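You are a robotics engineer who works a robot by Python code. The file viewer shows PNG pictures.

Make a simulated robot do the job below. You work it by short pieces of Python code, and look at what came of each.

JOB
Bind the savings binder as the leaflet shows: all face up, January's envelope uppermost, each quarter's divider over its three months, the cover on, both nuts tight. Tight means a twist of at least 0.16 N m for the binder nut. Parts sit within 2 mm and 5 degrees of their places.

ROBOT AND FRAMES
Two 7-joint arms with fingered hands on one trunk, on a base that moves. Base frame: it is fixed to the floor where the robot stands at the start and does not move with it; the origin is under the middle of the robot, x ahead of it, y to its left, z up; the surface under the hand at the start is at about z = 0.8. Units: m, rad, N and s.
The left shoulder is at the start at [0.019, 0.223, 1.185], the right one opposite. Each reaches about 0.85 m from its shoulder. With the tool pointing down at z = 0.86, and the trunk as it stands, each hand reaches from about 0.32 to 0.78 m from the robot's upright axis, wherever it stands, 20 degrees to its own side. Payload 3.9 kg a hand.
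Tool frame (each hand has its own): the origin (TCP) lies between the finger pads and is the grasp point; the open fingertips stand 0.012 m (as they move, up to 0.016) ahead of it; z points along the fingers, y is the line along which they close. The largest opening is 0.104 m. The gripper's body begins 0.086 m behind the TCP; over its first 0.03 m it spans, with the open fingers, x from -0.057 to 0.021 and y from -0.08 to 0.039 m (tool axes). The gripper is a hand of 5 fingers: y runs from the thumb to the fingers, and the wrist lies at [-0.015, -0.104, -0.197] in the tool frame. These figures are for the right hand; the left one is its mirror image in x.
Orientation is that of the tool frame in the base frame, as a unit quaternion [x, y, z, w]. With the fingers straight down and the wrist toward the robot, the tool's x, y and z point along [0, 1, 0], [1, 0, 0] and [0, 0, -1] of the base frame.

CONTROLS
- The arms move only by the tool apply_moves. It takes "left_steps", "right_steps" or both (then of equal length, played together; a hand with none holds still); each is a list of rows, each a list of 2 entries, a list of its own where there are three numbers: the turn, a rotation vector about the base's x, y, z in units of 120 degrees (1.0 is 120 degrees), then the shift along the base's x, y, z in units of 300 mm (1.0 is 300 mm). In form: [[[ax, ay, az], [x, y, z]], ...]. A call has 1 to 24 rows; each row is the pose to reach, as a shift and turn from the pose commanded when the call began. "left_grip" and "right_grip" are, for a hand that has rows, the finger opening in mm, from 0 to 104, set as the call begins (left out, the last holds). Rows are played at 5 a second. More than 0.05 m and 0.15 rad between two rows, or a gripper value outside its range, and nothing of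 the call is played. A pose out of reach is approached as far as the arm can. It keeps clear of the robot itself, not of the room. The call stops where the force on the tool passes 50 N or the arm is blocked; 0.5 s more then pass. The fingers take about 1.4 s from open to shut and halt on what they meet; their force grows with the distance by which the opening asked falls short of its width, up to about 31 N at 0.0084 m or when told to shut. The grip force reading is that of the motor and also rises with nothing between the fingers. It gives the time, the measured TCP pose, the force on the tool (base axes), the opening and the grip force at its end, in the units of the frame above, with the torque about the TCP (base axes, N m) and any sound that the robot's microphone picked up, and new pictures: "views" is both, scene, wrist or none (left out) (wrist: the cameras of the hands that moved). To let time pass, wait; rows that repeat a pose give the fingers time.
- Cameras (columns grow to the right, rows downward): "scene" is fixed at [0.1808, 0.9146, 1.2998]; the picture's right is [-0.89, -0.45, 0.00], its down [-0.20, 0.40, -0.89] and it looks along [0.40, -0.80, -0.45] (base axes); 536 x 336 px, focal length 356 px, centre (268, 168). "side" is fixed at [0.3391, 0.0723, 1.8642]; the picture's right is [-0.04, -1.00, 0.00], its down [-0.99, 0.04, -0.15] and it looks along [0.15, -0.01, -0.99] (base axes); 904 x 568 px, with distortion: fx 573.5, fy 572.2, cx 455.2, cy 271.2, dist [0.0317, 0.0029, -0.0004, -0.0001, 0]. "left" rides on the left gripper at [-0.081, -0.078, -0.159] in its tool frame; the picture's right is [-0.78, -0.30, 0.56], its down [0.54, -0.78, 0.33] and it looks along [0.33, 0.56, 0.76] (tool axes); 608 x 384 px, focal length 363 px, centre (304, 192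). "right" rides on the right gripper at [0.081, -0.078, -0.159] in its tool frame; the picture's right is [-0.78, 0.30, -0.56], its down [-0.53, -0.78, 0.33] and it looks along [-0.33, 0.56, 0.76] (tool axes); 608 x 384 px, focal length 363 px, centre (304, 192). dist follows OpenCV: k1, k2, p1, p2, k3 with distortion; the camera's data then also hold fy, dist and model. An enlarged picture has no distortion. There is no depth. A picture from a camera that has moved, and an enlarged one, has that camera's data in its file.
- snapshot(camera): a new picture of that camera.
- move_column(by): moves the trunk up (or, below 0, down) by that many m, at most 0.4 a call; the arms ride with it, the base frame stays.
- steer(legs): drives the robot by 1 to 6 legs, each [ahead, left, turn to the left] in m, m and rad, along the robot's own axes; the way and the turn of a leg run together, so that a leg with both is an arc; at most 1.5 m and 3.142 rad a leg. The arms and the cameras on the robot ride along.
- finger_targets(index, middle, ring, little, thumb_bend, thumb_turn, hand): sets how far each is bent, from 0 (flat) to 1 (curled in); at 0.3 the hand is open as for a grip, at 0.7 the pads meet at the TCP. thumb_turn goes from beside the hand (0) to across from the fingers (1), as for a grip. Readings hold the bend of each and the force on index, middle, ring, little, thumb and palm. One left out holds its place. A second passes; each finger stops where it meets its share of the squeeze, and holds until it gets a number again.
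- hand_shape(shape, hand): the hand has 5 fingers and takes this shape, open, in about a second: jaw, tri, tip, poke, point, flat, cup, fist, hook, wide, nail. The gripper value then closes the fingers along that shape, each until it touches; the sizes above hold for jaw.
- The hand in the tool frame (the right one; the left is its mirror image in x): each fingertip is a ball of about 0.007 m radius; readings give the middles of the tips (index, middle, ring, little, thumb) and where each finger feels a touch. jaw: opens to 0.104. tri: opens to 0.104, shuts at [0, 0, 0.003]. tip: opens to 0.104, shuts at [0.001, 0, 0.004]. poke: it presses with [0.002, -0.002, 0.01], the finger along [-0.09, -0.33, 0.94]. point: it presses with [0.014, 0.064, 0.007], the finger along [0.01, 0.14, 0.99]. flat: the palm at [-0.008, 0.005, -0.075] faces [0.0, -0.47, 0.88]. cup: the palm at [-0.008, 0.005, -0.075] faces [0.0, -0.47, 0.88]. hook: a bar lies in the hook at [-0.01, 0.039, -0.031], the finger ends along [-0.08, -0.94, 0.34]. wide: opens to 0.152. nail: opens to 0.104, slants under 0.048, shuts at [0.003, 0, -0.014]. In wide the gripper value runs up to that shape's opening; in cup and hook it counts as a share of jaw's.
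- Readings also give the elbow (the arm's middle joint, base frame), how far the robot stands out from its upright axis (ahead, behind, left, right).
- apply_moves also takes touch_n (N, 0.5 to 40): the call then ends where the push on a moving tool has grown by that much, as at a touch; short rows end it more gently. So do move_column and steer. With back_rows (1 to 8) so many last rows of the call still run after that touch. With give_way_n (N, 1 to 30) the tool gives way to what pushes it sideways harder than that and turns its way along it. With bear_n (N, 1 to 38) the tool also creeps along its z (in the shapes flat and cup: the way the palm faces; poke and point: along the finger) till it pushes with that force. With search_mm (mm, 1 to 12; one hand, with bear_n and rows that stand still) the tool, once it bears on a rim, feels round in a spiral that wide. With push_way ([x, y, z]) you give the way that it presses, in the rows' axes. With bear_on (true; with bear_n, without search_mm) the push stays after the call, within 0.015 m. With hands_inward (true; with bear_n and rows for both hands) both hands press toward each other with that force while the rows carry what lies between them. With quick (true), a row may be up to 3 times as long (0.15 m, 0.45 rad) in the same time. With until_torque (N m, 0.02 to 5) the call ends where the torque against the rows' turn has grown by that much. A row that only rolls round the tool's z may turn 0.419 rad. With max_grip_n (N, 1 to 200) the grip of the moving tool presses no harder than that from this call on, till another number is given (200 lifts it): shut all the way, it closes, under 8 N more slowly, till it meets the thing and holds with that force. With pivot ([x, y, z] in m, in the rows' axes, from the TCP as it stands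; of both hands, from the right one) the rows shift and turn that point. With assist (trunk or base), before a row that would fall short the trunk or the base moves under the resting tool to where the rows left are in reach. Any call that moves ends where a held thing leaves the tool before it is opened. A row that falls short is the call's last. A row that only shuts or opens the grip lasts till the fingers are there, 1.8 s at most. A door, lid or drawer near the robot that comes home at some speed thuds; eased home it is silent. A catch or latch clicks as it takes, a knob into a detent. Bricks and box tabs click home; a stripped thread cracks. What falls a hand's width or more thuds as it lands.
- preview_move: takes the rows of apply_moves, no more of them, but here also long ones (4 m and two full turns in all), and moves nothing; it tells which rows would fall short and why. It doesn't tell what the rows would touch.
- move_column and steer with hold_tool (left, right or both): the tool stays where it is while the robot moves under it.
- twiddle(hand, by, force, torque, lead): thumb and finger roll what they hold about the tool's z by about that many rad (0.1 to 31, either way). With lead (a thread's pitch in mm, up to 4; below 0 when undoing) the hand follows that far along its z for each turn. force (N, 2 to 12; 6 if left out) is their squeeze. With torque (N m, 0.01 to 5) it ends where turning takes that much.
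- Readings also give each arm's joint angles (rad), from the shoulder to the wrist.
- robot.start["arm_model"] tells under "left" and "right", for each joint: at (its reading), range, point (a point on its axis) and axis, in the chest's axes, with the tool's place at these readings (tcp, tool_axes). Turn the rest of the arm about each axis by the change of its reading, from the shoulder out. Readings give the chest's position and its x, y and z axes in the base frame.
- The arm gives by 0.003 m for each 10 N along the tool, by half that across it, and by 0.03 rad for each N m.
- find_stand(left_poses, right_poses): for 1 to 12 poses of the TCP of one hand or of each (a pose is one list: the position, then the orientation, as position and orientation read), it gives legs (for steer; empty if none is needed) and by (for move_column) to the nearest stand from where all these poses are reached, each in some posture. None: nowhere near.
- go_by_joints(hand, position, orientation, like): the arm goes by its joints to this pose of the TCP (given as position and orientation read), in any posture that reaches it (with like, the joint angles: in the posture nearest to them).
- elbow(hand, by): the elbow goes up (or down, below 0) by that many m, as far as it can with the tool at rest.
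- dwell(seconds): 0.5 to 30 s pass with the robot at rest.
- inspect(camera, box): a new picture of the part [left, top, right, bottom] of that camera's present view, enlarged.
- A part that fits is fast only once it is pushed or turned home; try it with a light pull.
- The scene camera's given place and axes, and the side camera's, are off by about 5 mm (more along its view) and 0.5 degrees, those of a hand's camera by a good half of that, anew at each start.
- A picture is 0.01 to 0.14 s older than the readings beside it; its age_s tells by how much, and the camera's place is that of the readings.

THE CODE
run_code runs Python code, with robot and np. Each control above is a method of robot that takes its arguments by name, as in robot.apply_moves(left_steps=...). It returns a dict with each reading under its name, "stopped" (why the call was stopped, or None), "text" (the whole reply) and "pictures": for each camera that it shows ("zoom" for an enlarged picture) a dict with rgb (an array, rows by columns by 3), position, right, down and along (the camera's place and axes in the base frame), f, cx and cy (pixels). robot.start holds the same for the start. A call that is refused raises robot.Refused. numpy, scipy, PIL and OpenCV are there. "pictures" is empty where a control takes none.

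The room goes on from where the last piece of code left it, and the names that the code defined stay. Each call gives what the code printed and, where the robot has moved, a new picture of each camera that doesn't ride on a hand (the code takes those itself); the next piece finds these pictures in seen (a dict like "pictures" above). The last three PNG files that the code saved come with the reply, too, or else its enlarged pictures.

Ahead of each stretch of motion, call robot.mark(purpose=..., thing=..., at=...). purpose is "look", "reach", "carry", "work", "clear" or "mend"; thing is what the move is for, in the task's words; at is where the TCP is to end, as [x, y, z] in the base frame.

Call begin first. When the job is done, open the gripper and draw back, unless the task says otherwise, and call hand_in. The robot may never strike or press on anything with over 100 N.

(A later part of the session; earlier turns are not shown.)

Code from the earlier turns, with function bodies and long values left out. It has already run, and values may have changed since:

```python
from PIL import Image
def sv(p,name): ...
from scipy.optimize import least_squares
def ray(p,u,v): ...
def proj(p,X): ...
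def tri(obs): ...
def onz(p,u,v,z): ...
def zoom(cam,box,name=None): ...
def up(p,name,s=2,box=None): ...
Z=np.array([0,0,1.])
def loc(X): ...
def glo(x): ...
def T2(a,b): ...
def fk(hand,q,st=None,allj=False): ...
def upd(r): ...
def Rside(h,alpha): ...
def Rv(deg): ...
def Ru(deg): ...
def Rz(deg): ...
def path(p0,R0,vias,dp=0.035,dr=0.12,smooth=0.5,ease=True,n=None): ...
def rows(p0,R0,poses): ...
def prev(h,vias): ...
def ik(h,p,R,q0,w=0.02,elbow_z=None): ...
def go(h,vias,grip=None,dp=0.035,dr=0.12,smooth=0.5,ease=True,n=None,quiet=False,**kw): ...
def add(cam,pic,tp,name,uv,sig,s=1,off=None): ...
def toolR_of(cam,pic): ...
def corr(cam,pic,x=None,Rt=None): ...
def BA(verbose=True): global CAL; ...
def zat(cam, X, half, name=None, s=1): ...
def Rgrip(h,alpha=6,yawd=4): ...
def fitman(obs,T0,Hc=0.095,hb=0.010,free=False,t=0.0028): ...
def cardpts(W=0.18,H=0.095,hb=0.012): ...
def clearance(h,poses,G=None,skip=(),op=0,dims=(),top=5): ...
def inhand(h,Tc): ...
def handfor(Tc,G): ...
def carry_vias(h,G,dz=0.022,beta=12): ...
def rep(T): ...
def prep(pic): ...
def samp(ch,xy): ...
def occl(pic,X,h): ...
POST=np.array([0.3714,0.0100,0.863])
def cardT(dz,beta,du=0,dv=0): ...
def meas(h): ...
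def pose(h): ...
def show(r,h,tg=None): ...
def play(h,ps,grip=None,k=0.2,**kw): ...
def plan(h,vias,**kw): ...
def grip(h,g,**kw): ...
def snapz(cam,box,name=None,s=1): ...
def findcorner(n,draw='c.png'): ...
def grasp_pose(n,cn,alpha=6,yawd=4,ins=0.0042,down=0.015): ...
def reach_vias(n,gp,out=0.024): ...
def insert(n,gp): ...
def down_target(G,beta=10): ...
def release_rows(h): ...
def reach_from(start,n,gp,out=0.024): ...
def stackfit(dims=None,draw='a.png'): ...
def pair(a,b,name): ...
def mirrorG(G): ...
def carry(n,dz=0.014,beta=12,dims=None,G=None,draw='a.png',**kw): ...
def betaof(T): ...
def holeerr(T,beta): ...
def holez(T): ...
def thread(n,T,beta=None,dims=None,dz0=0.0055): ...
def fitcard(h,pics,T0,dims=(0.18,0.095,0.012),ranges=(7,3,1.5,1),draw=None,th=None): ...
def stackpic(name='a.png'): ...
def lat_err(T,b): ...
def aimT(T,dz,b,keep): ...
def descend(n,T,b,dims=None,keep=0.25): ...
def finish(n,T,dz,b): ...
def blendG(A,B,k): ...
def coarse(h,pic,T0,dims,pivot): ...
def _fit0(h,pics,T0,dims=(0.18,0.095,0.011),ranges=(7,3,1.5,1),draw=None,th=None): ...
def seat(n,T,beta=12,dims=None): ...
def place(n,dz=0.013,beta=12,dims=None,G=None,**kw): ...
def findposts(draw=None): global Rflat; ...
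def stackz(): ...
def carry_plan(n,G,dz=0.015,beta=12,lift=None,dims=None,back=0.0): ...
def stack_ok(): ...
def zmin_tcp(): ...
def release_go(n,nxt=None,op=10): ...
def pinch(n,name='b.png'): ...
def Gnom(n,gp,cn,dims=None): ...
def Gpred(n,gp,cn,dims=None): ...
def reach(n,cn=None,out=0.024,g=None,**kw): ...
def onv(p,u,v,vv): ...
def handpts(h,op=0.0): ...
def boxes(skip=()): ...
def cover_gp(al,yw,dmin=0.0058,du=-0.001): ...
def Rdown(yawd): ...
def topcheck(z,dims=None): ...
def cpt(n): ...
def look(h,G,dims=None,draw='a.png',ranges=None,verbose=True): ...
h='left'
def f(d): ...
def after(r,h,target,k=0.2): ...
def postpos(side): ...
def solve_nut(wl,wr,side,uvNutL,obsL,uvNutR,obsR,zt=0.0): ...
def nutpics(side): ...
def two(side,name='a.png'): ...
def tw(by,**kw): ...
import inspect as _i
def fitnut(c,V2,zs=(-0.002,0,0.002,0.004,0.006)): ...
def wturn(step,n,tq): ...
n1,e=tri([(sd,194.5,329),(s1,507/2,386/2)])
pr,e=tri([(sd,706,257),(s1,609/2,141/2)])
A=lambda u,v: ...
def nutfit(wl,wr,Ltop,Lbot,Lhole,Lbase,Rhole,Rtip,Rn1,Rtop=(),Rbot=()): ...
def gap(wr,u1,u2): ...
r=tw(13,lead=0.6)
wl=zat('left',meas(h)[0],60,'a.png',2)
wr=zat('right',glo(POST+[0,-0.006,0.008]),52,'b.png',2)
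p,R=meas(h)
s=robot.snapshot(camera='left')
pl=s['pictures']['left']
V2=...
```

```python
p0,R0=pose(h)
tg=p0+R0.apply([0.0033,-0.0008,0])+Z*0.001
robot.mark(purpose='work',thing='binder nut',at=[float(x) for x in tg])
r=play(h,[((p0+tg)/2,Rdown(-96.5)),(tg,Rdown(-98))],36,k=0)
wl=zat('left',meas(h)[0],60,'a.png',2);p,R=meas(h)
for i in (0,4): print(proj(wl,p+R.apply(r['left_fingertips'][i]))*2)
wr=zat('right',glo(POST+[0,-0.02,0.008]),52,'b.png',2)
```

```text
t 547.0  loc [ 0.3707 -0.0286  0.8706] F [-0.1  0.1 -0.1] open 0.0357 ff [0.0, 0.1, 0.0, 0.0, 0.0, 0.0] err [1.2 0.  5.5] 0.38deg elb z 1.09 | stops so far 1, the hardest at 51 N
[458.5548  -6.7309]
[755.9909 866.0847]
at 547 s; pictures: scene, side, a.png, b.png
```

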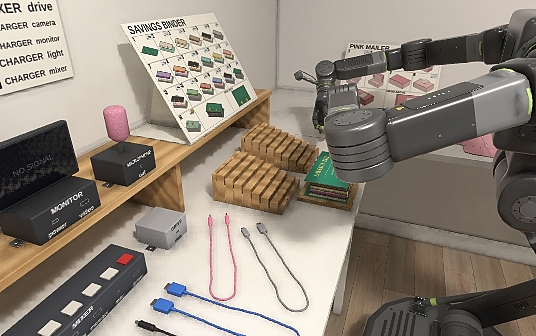

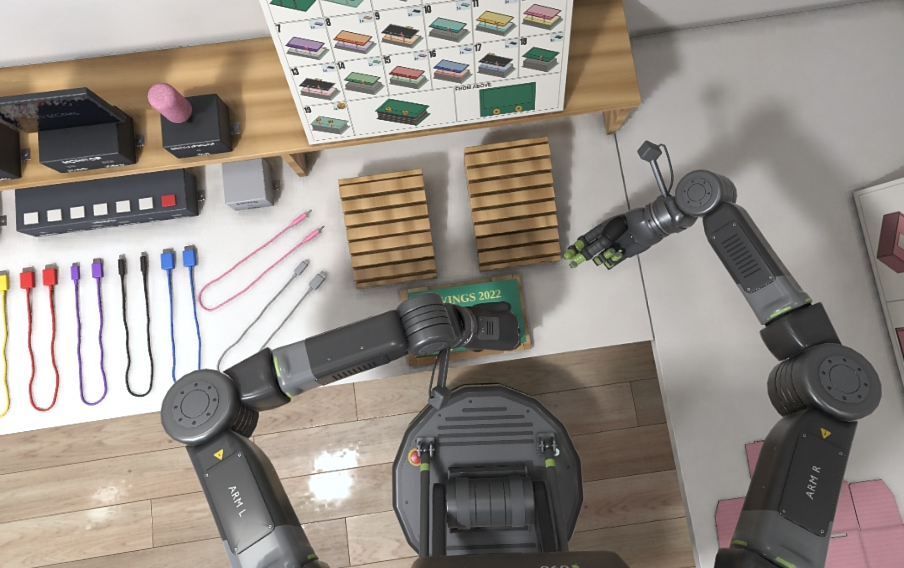

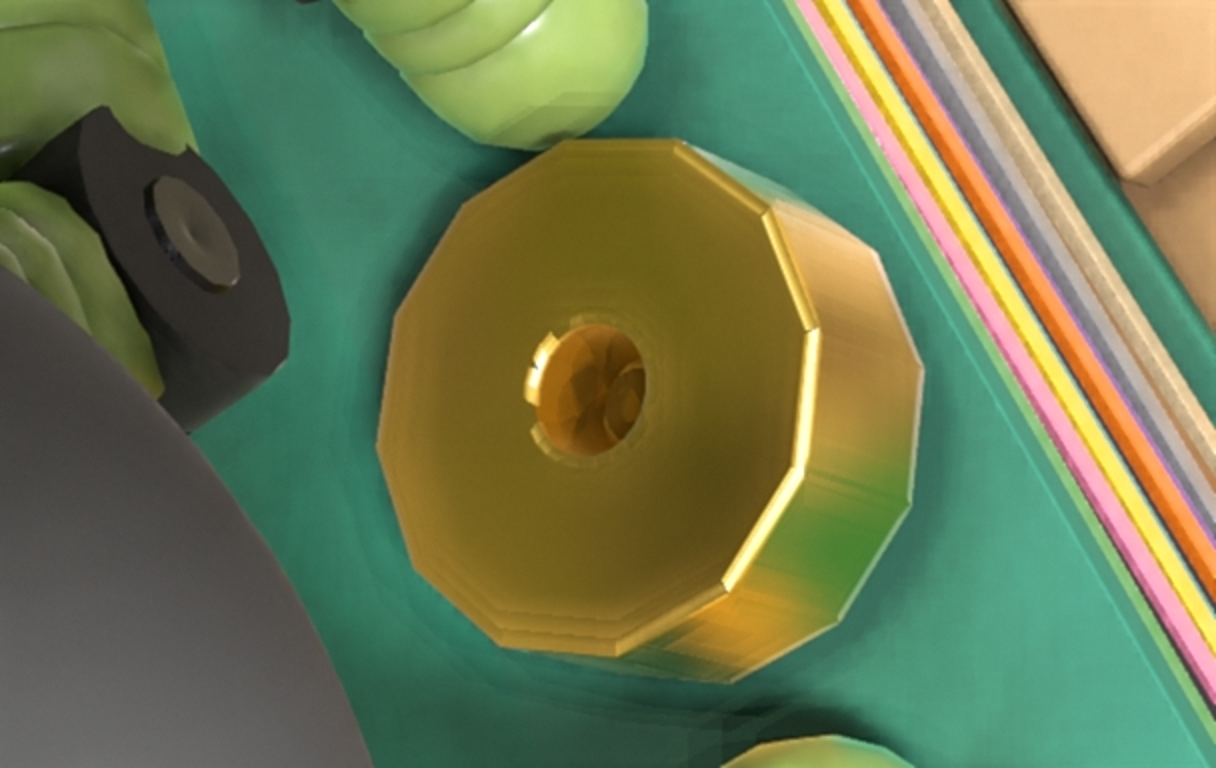

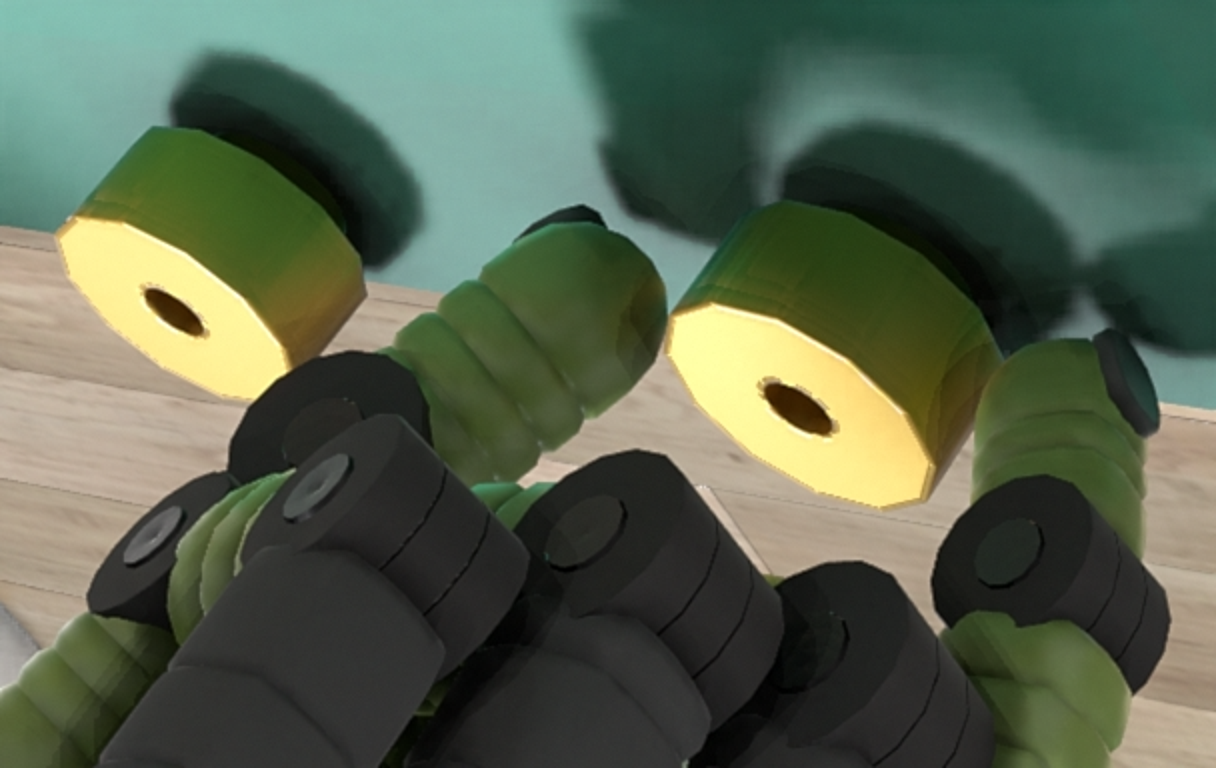

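```python
p0,R0=pose(h)
print(robot.preview_move(left_steps=rows(p0,R0,[(p0,Rz(-d)*R0) for d in (30,60,90)]))['text'][:120])
r=grip(h,0,max_grip_n=20)
print(r['left_fingertips'][0],r['left_fingertips'][4],r.get('left_touch'),r['left_torque'])
T=r['left_touch'];assert T[0] is not None and T[4] is not None and 0.018<r['left_opening']<0.024 and np.linalg.norm(r['left_force'])<8
r=wturn(0.05,24,0.2)
c=zat('left',meas(h)[0],60,'a.png',2);wr=zat('right',glo(POST+[0,-0.02,0.008]),52,'b.png',2)
```

```text
every row is in reach
left fingertips at the last pose, as now bent (base frame): [[0.347, 0.01, 0.866], [0.375, 0.0, 0.
t 548.6  loc [ 0.3719 -0.0289  0.87  ] F [ 0.2 -1.1  0.7] open 0.0182 ff [19.4, 0.1, 0.0, 0.0, 18.3, 0.0] err [ 2.4 -0.2  4.9] 0.43deg elb z 1.09 | stops so far 1, the hardest at 51 N
[-0.0003, 0.0169, 0.0036] [-0.0007, -0.0162, 0.0019] [[-0.002, 0.0131, 0.0038], None, None, None, [0.0005, -0.0121, 0.0035]] [-0.05, -0.02, 0.07]
t 556.4  loc [ 0.3701 -0.0269  0.8699] F [-3.5  5.  -0.2] open 0.0167 ff [17.9, 0.1, 0.1, 0.0, 21.0, 0.1] err [0.5 1.8 4.8] 0.70deg elb z 1.09 | stops so far 1, the hardest at 51 N
turned [ -0.3   0.2 -68.5] torque [-0.02, 0.03, 0.26] [-0.0007, 0.015, 0.0038] [-0.0041, -0.015, 0.0028] [[-0.0008, 0.0111, 0.0041], None, None, None, [-0.0013, -0.0136, 0.0016]] None
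['left_torque: [-0.02, 0.03, 0.26]', 'right_torque: [0.02, 0.01, 0.0]']
at 556 s; pictures: scene, side, a.png, b.png
```

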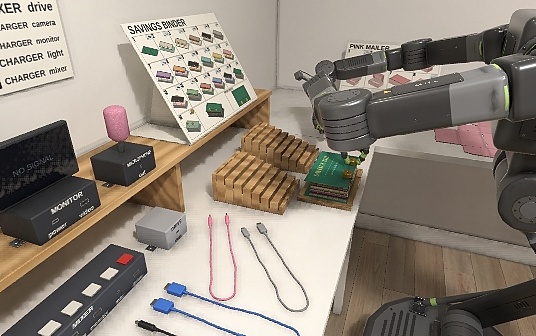

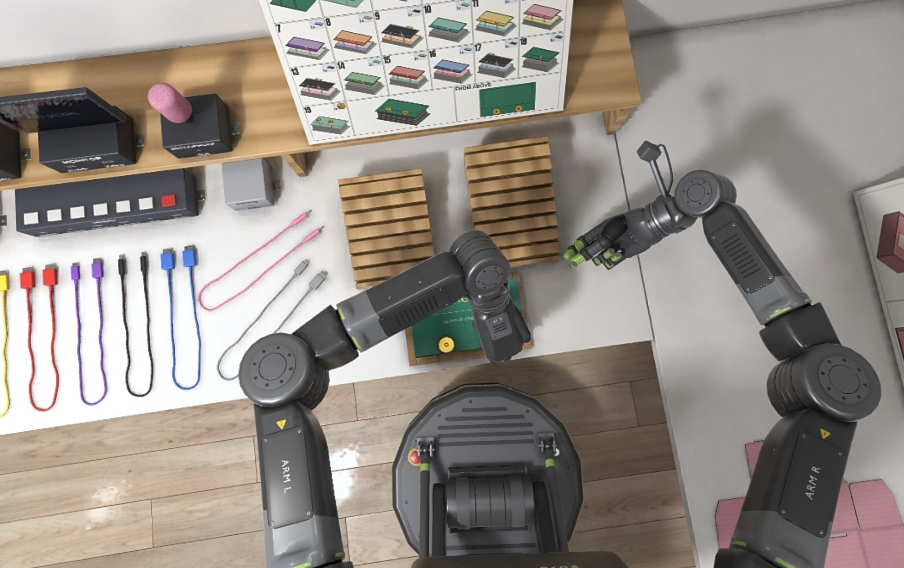

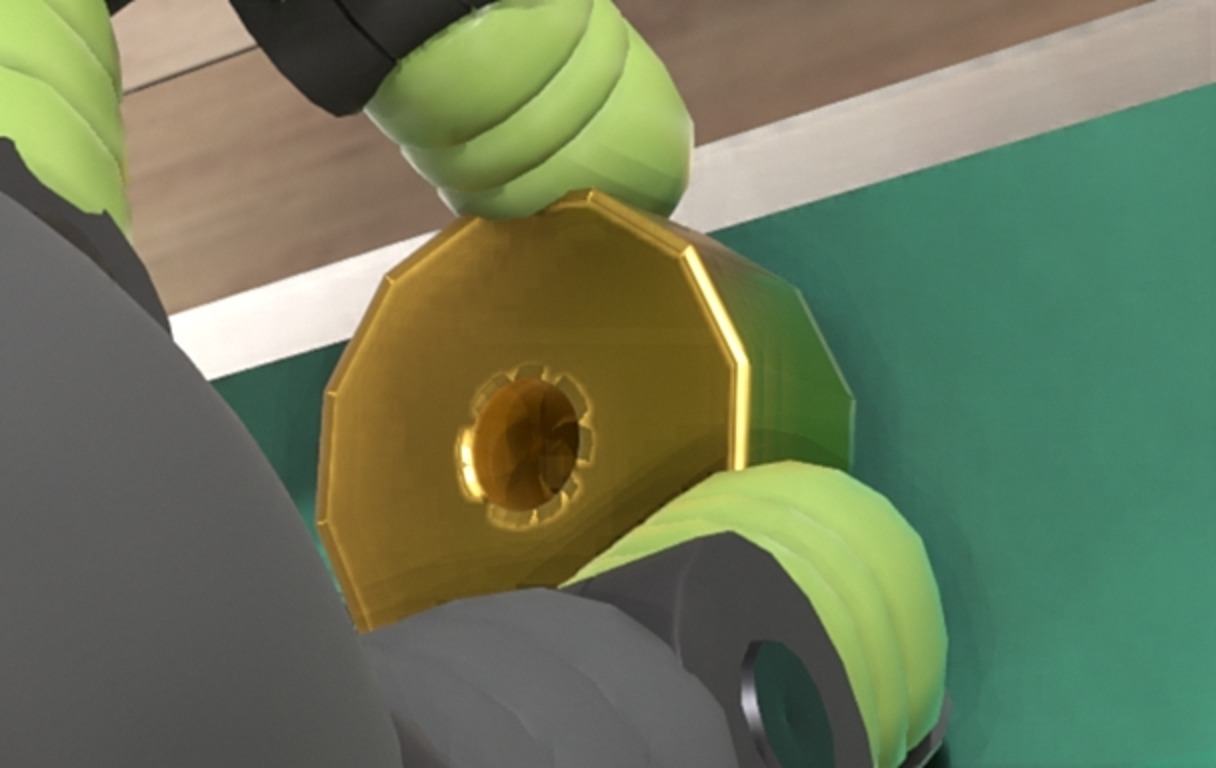

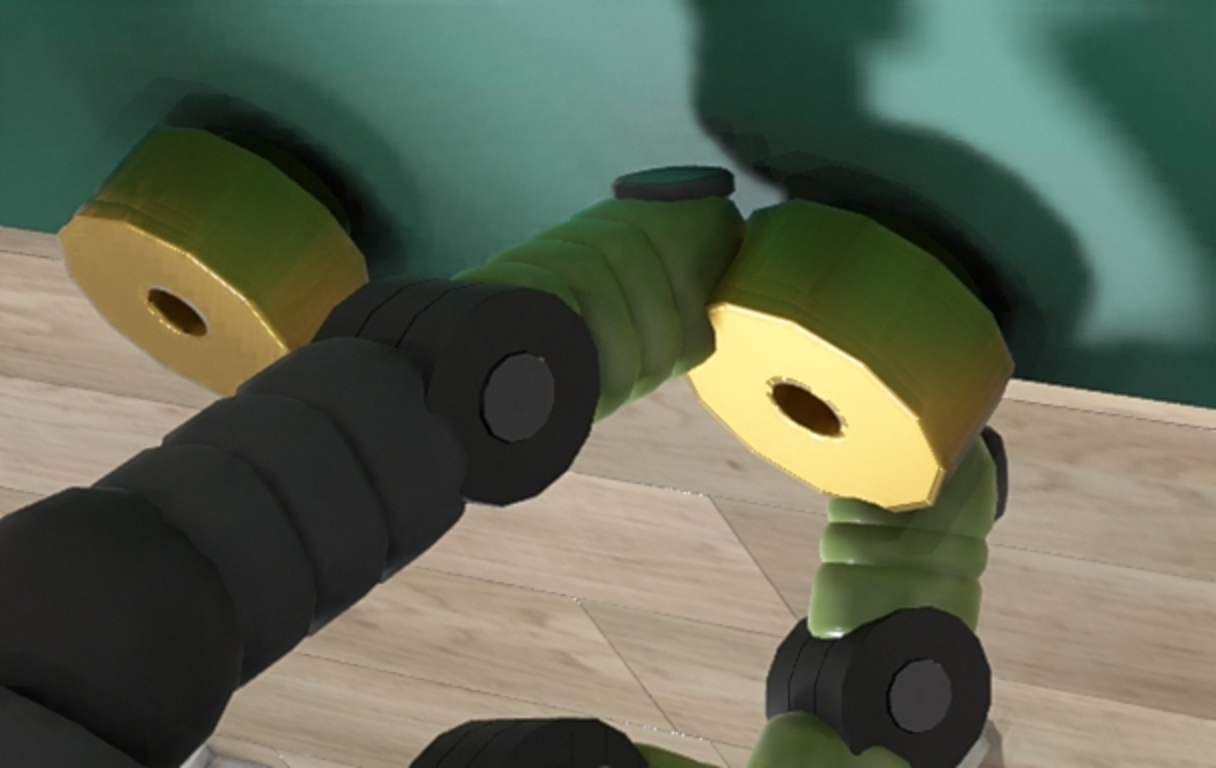

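```python
p0,R0=pose(h)
up=p0+Z*0.06
robot.mark(purpose='clear',thing='binder nut',at=[float(x) for x in up])
ps=[(p0,R0),(p0+Z*0.001,R0)]+path(p0+Z*0.001,R0,[(up,R0)],dp=0.02)
r=play(h,ps,44)
print('free torque',r['left_torque'],r['left_force'])
wr=zat('right',glo(POST+[0,-0.006,0.008]),52,'b.png',2)
s1=zat('scene',glo(POST+[0.03,0,-0.02]),40,'a.png',2)
sd=zat('side',glo(POST+[0.0,0.02,0]),40,'c.png',1)
```

```text
t 560.1  loc [ 0.372  -0.0332  0.9291] F [-0.6 -0.  -0.3] open 0.0444 ff [0.0, 0.0, 0.1, 0.0, 0.0, 0.0] err [ 2.4 -4.5  4. ] 0.42deg elb z 1.11 | stops so far 1, the hardest at 51 N
free torque [0.04, -0.03, 0.0] [-0.6, -0.1, -0.3]
Traceback (most recent call last):
  File "code133", line 7, in <module>
    wr=zat('right',glo(POST+[0,-0.006,0.008]),52,'b.png',2)
  File "code14", line 15, in zat
    return snapz(cam,[round(cx-half),round(cy-hv),round(cx+half),round(cy+hv)],name,s)
  File "code23", line 34, in snapz
    if name: up(q,name,s)
             ~~^^^^^^^^^^
TypeError: 'numpy.ndarray' object is not callable
at 560 s; pictures: scene, side, 735_zoom.png
```

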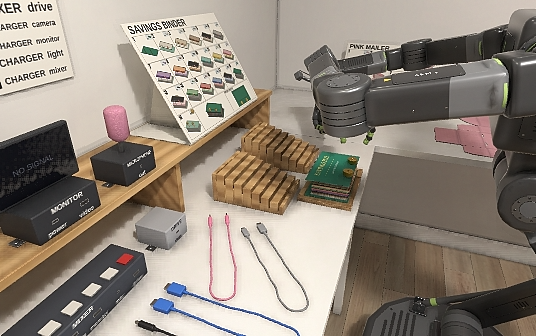

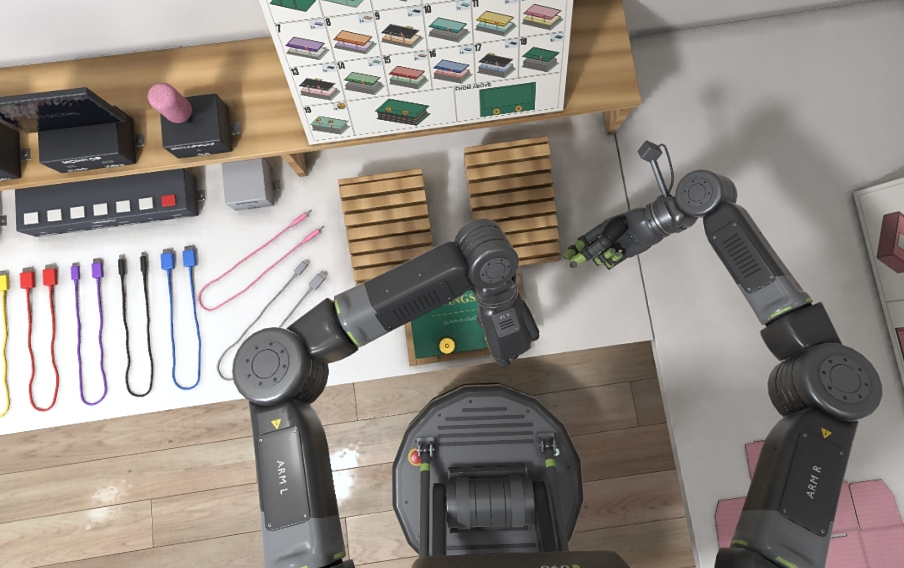

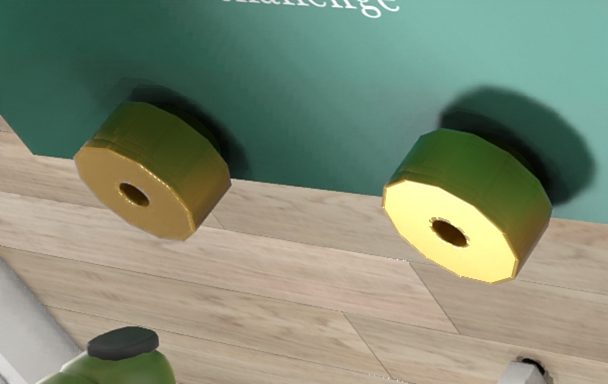

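```python
def up(q,name,s=1):
    im=Image.fromarray(np.asarray(q['rgb']).astype(np.uint8));im.resize((int(im.width*s),int(im.height*s)),Image.LANCZOS).save(name)
wr=zat('right',glo(POST+[0,-0.006,0.008]),52,'b.png',2)
s1=zat('scene',glo(POST+[0.04,0,-0.02]),45,'a.png',2)
sd=zat('side',glo(POST),40,'c.png',1)
```

```text
at 560 s; pictures: b.png, a.png, c.png
```

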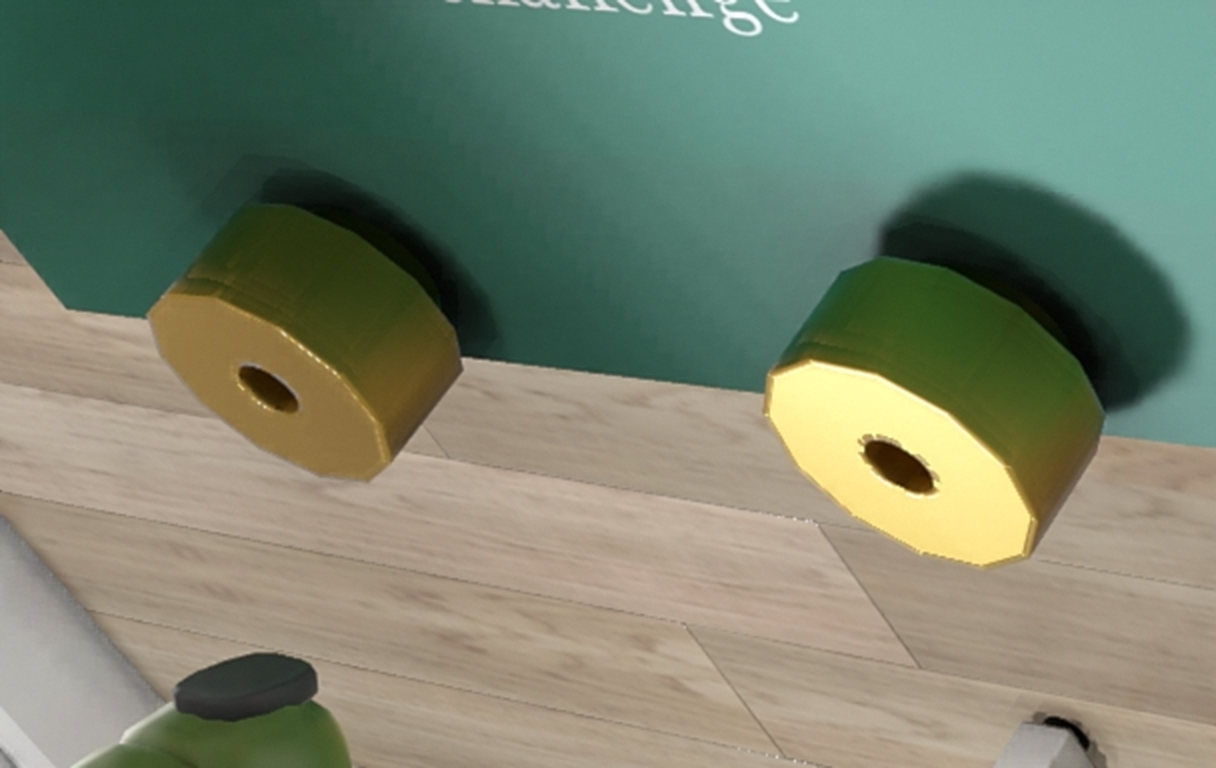

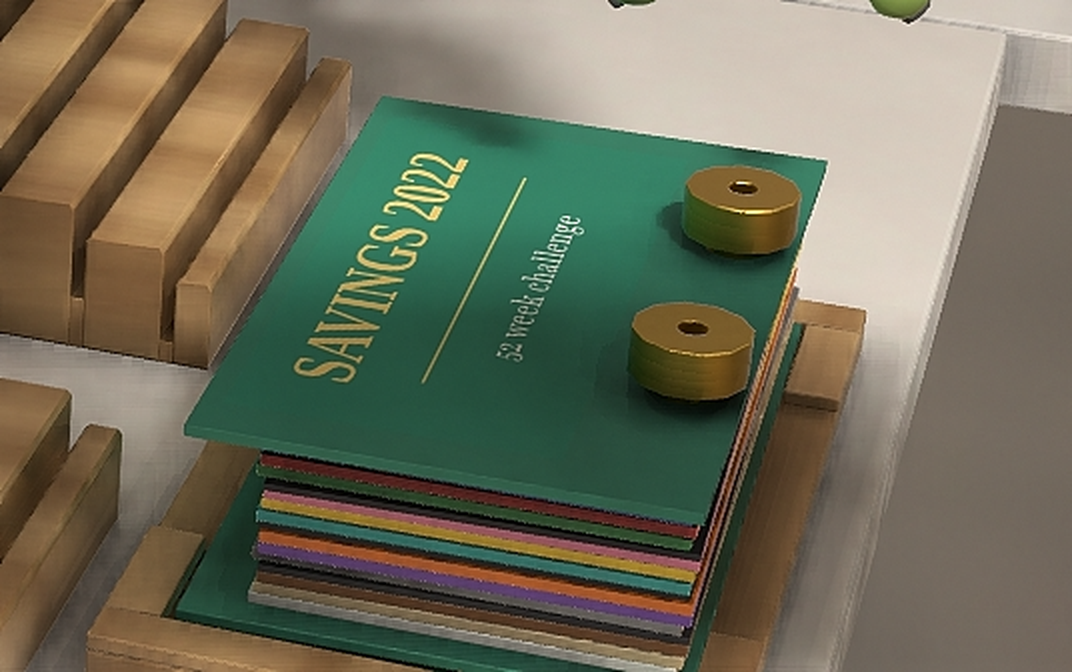

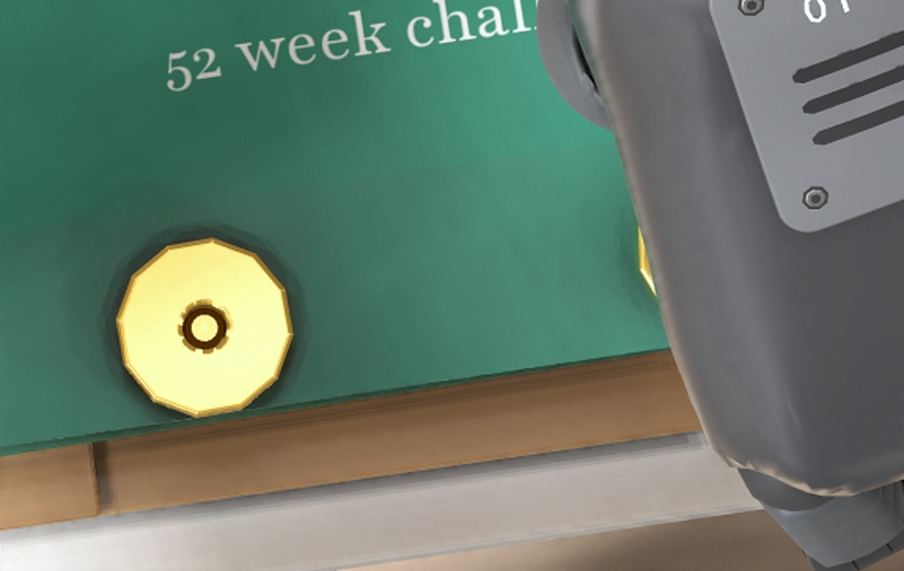

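```python
pL,RL=pose('left');pR,RR=pose('right')
eL=glo(np.array([0.37,0.25,1.0]));eR=pR+glo(np.array([-0.07,-0.08,0.09]))
psL=path(pL,RL,[(pL+Z*0.03+glo(np.array([0,0.03,0])),Rz(10)*RL),(eL,Rdown(-80))],dp=0.035,dr=0.125)
psR=path(pR,RR,[(pR+Z*0.035+glo(np.array([-0.01,-0.025,0])),RR),(eR,RR)],n=len(psL))
print(len(psL),clearance('left',psL,op=0.07,top=3),clearance('right',psR,op=0.03,top=3))
kw=dict(left_steps=rows(pL,RL,psL),right_steps=rows(pR,RR,psR))
t=robot.preview_move(**kw)['text'];print(t[:200]);assert 'every row is in reach' in t
robot.mark(purpose='clear',thing='savings binder',at=[float(x) for x in eL])
r=upd(robot.apply_moves(**kw,left_grip=70,right_grip=60));show(r,'left',psL[-1]);show(r,'right',psR[-1]);after(r,'left',psL[-1]);after(r,'right',psR[-1])
sd=zat('side',glo(POST+[0.042,0,-0.01]),82,'a.png',1.4)
s1=zat('scene',glo(POST+[0.04,0,-0.03]),48,'b.png',2)
lf=snapz('side',[250,0,600,160],'c.png',1.4)
```

```text
14 [('hand', 'postR', np.float64(72.8), 'row', 0.0, 'pt', 5), ('hand', 'stack', np.float64(76.1), 'row', 0.0, 'pt', 15), ('hand', 'postL', np.float64(87.1), 'row', 0.0, 'pt', 15)] [('hand', 'rackR', np.float64(49.6), 'row', 0.0, 'pt', 1), ('hand', 'table', np.float64(62.0), 'row', 0.0, 'pt', 7), ('hand', 'shelf', np.float64(98.3), 'row', 0.0, 'pt', 25)]
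every row is in reach
left fingertips at the last pose, as now bent (base frame): [[0.351, 0.259, 1.001], [0.35, 0.293, 1.052], [0.365, 0.3, 1.061], [0.376, 0.304, 1.067], [0.335, 0.315, 1.002]]
right
t 564.0  loc [0.372  0.2505 1.0055] F [ 0.3 -0.5  0.5] open 0.0696 ff [0.1, 0.1, 0.1, 0.1, 0.0, 0.0] err [2.  0.5 5.5] 0.25deg elb z 1.18 | stops so far 1, the hardest at 51 N
t 564.0  loc [ 0.4137 -0.2641  0.9964] F [-0.5 -0.1  0.5] open 0.0584 ff [0.0, 0.1, 0.0, 0.0, 0.0, 0.0] err [-1.   0.8  1. ] 0.15deg elb z 1.14 | stops so far 1, the hardest at 51 N
at 564 s; pictures: scene, side, a.png, b.png, c.png
```

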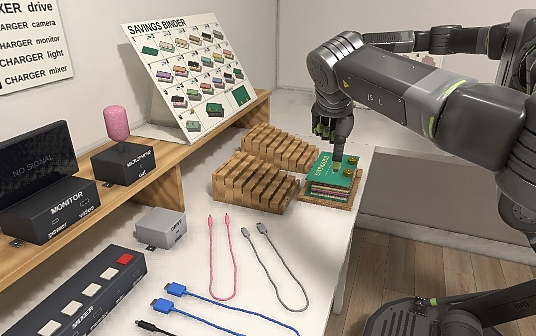

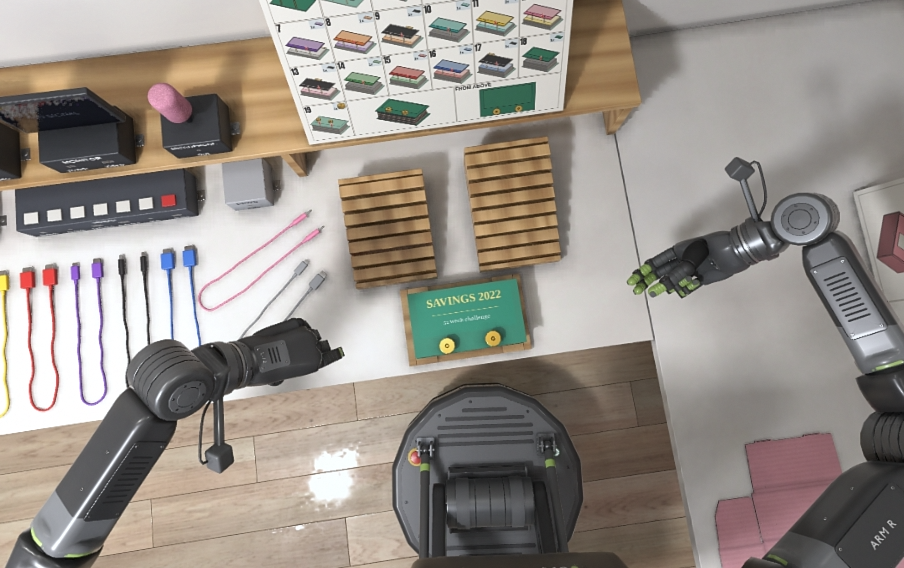

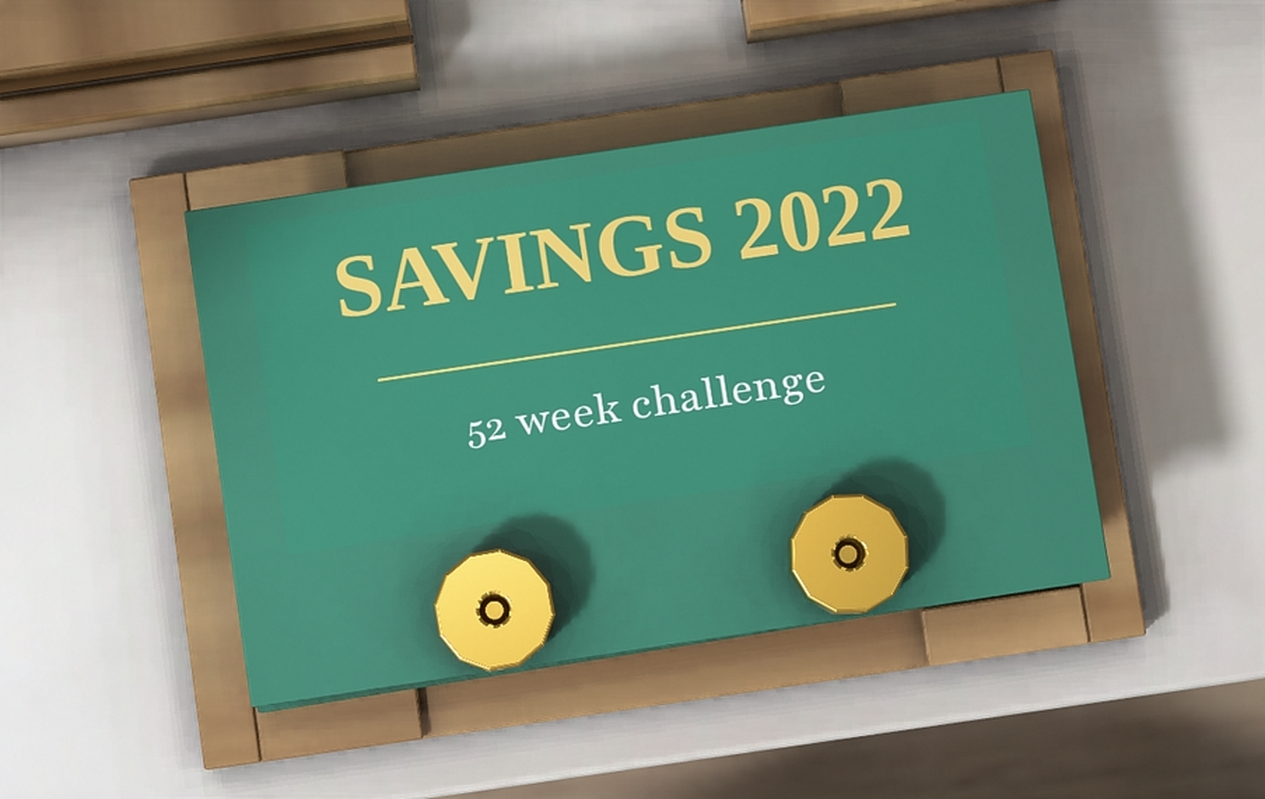

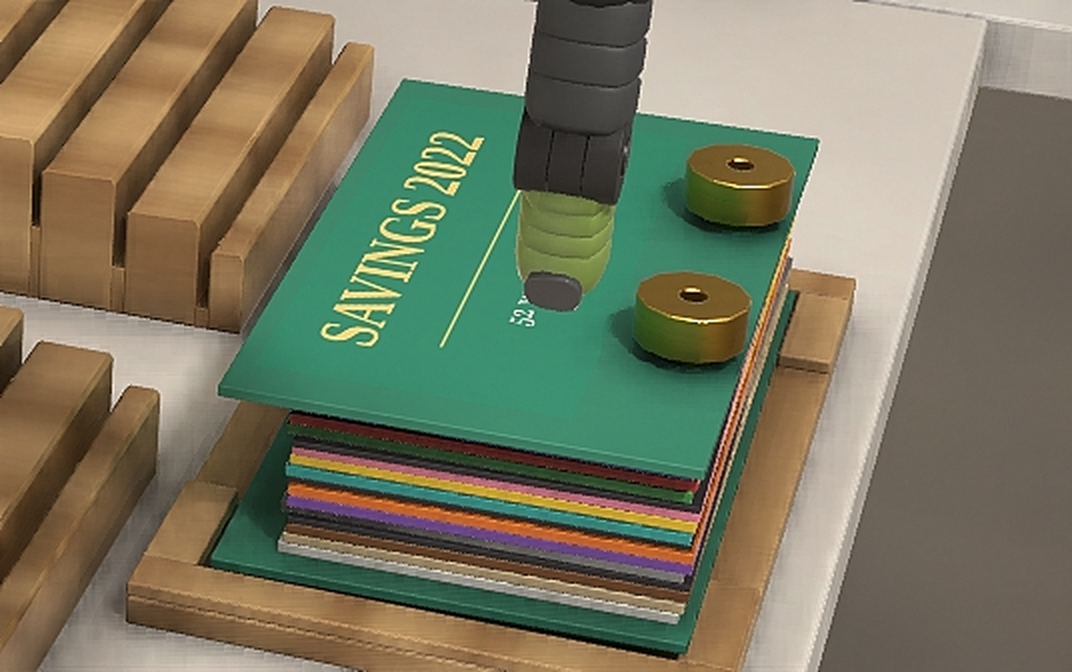

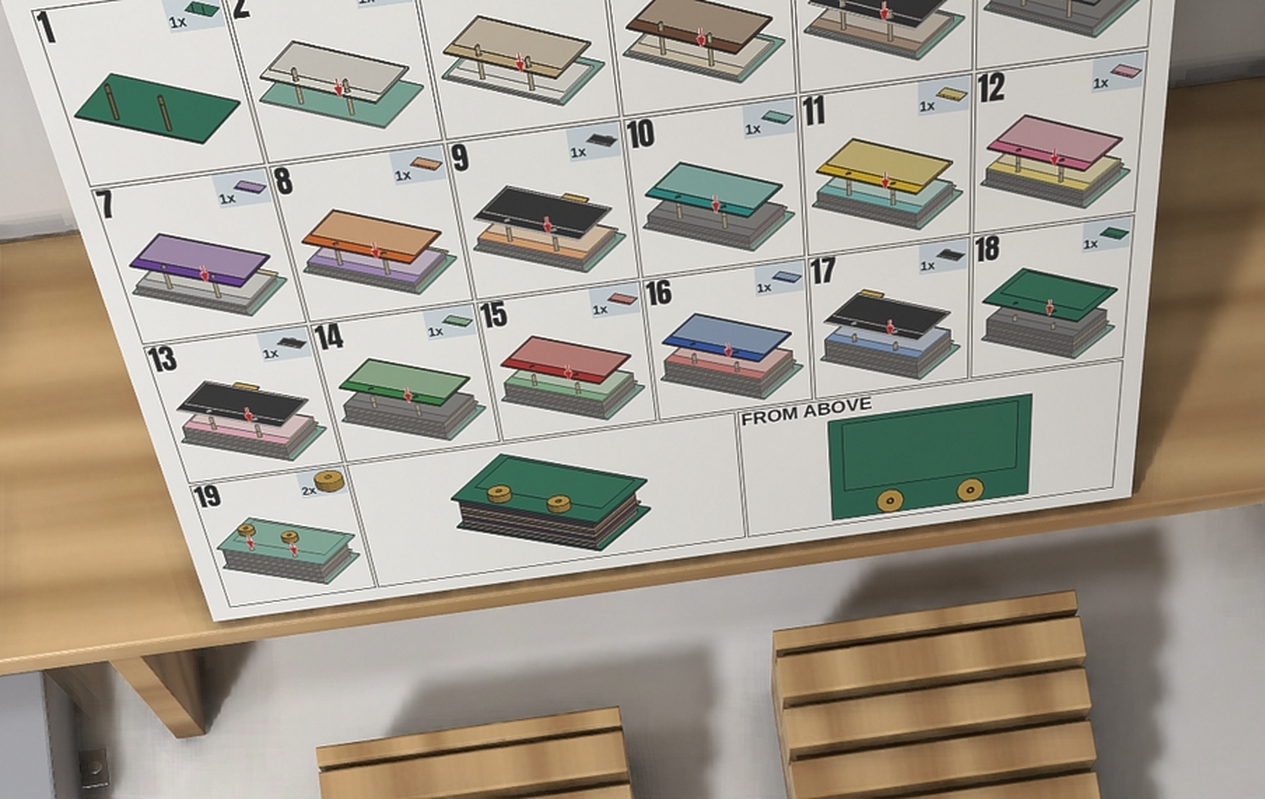

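```python
k=1/1.4
C=np.array([loc(onz(sd,u*k,v*k,0.8529)) for u,v in [(185.5,212),(1029.5,90),(1110,579),(253,705)]])
P=np.array([loc(onz(sd,u*k,v*k,0.8636)) for u,v in [(494.5,610),(848.5,553)]])
ev=(P[0]-P[1])[:2];print('post spacing',np.linalg.norm(ev));ev/=np.linalg.norm(ev);eu=np.array([ev[1],-ev[0]])
Q=np.stack([(C[:,:2]-P[:,:2].mean(0))@eu,(C[:,:2]-P[:,:2].mean(0))@ev],1)*1e3
print('cover corners from post midpoint (mm)\n',Q.round(1),'\ncentre',Q.mean(0).round(1),'yaw',np.degrees(np.arctan2(-((Q[0]-Q[1])+(Q[3]-Q[2]))[0],((Q[0]-Q[1])+(Q[3]-Q[2]))[1])).round(2))
for nm,us,uc in (('L',(494.5,610),(693,294)),('R',(848.5,553),(740,164))):
    X,e=tri([(sd,us[0]*k,us[1]*k),(s1,uc[0]/2,uc[1]/2)]);print('nut',nm,loc(X))
now=robot.snapshot(camera='side')['pictures']['side']['rgb'];st=robot.start['pictures']['side']['rgb']
Image.fromarray(np.concatenate([np.asarray(st),np.asarray(now)],0).astype(np.uint8)).save('a.png')
z=zat('scene',glo(POST+[0.04,0.08,-0.035]),30,'b.png',2)
```

```text
post spacing 0.08056185611526948
cover corners from post midpoint (mm)
 [[ 101.    96.4]
 [  98.3 -100.1]
 [ -14.9  -98.7]
 [ -12.2   97.6]] 
centre [43.1 -1.2] yaw -0.79
nut L [0.3696 0.0486 0.8718]
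nut R [ 0.3712 -0.0314  0.8701]
at 564 s; pictures: a.png, b.png
```

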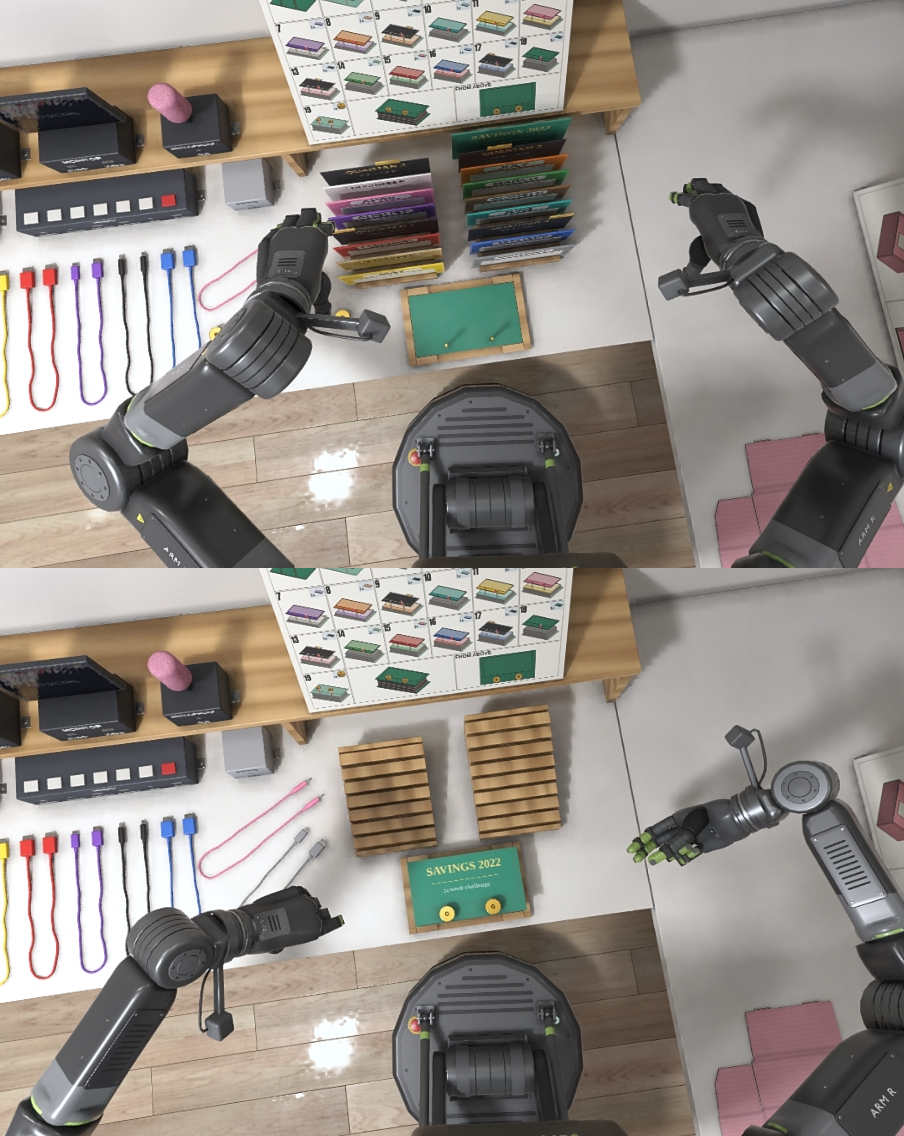

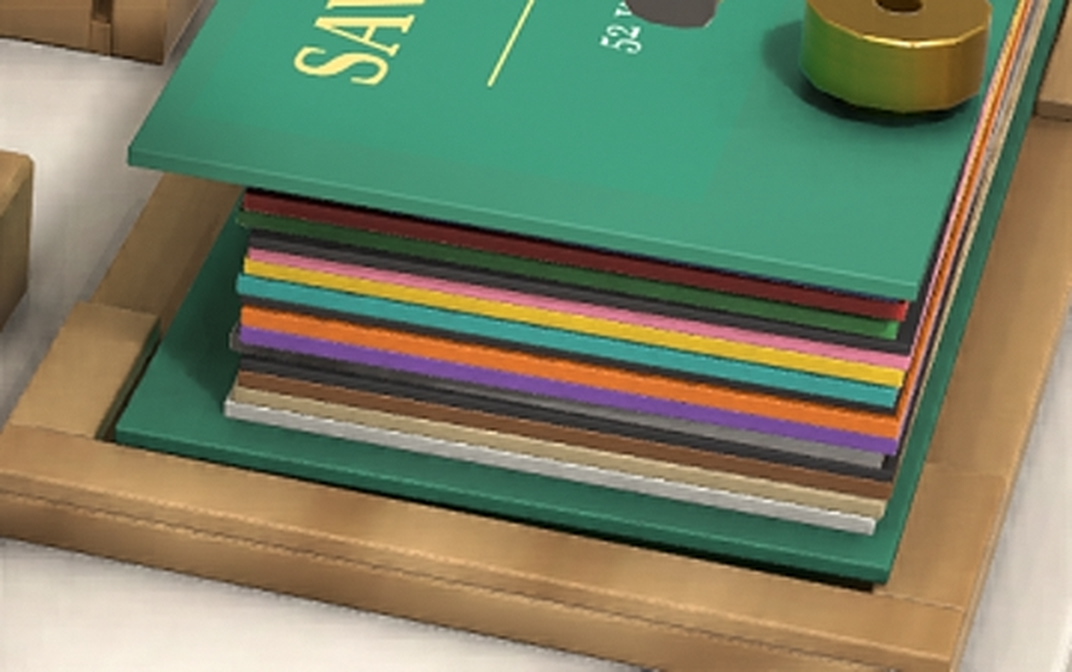

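```python
z1=zat('scene',glo(np.array([0.365,0.10,0.808])),16,'a.png',2)
z2=zat('side',glo(np.array([0.362,0.085,0.808])),24,'b.png',1.3)
z3=zat('left',glo(np.array([0.37,0.07,0.82])),90,'c.png',2)
```

```text
at 564 s; pictures: a.png, b.png, c.png
```

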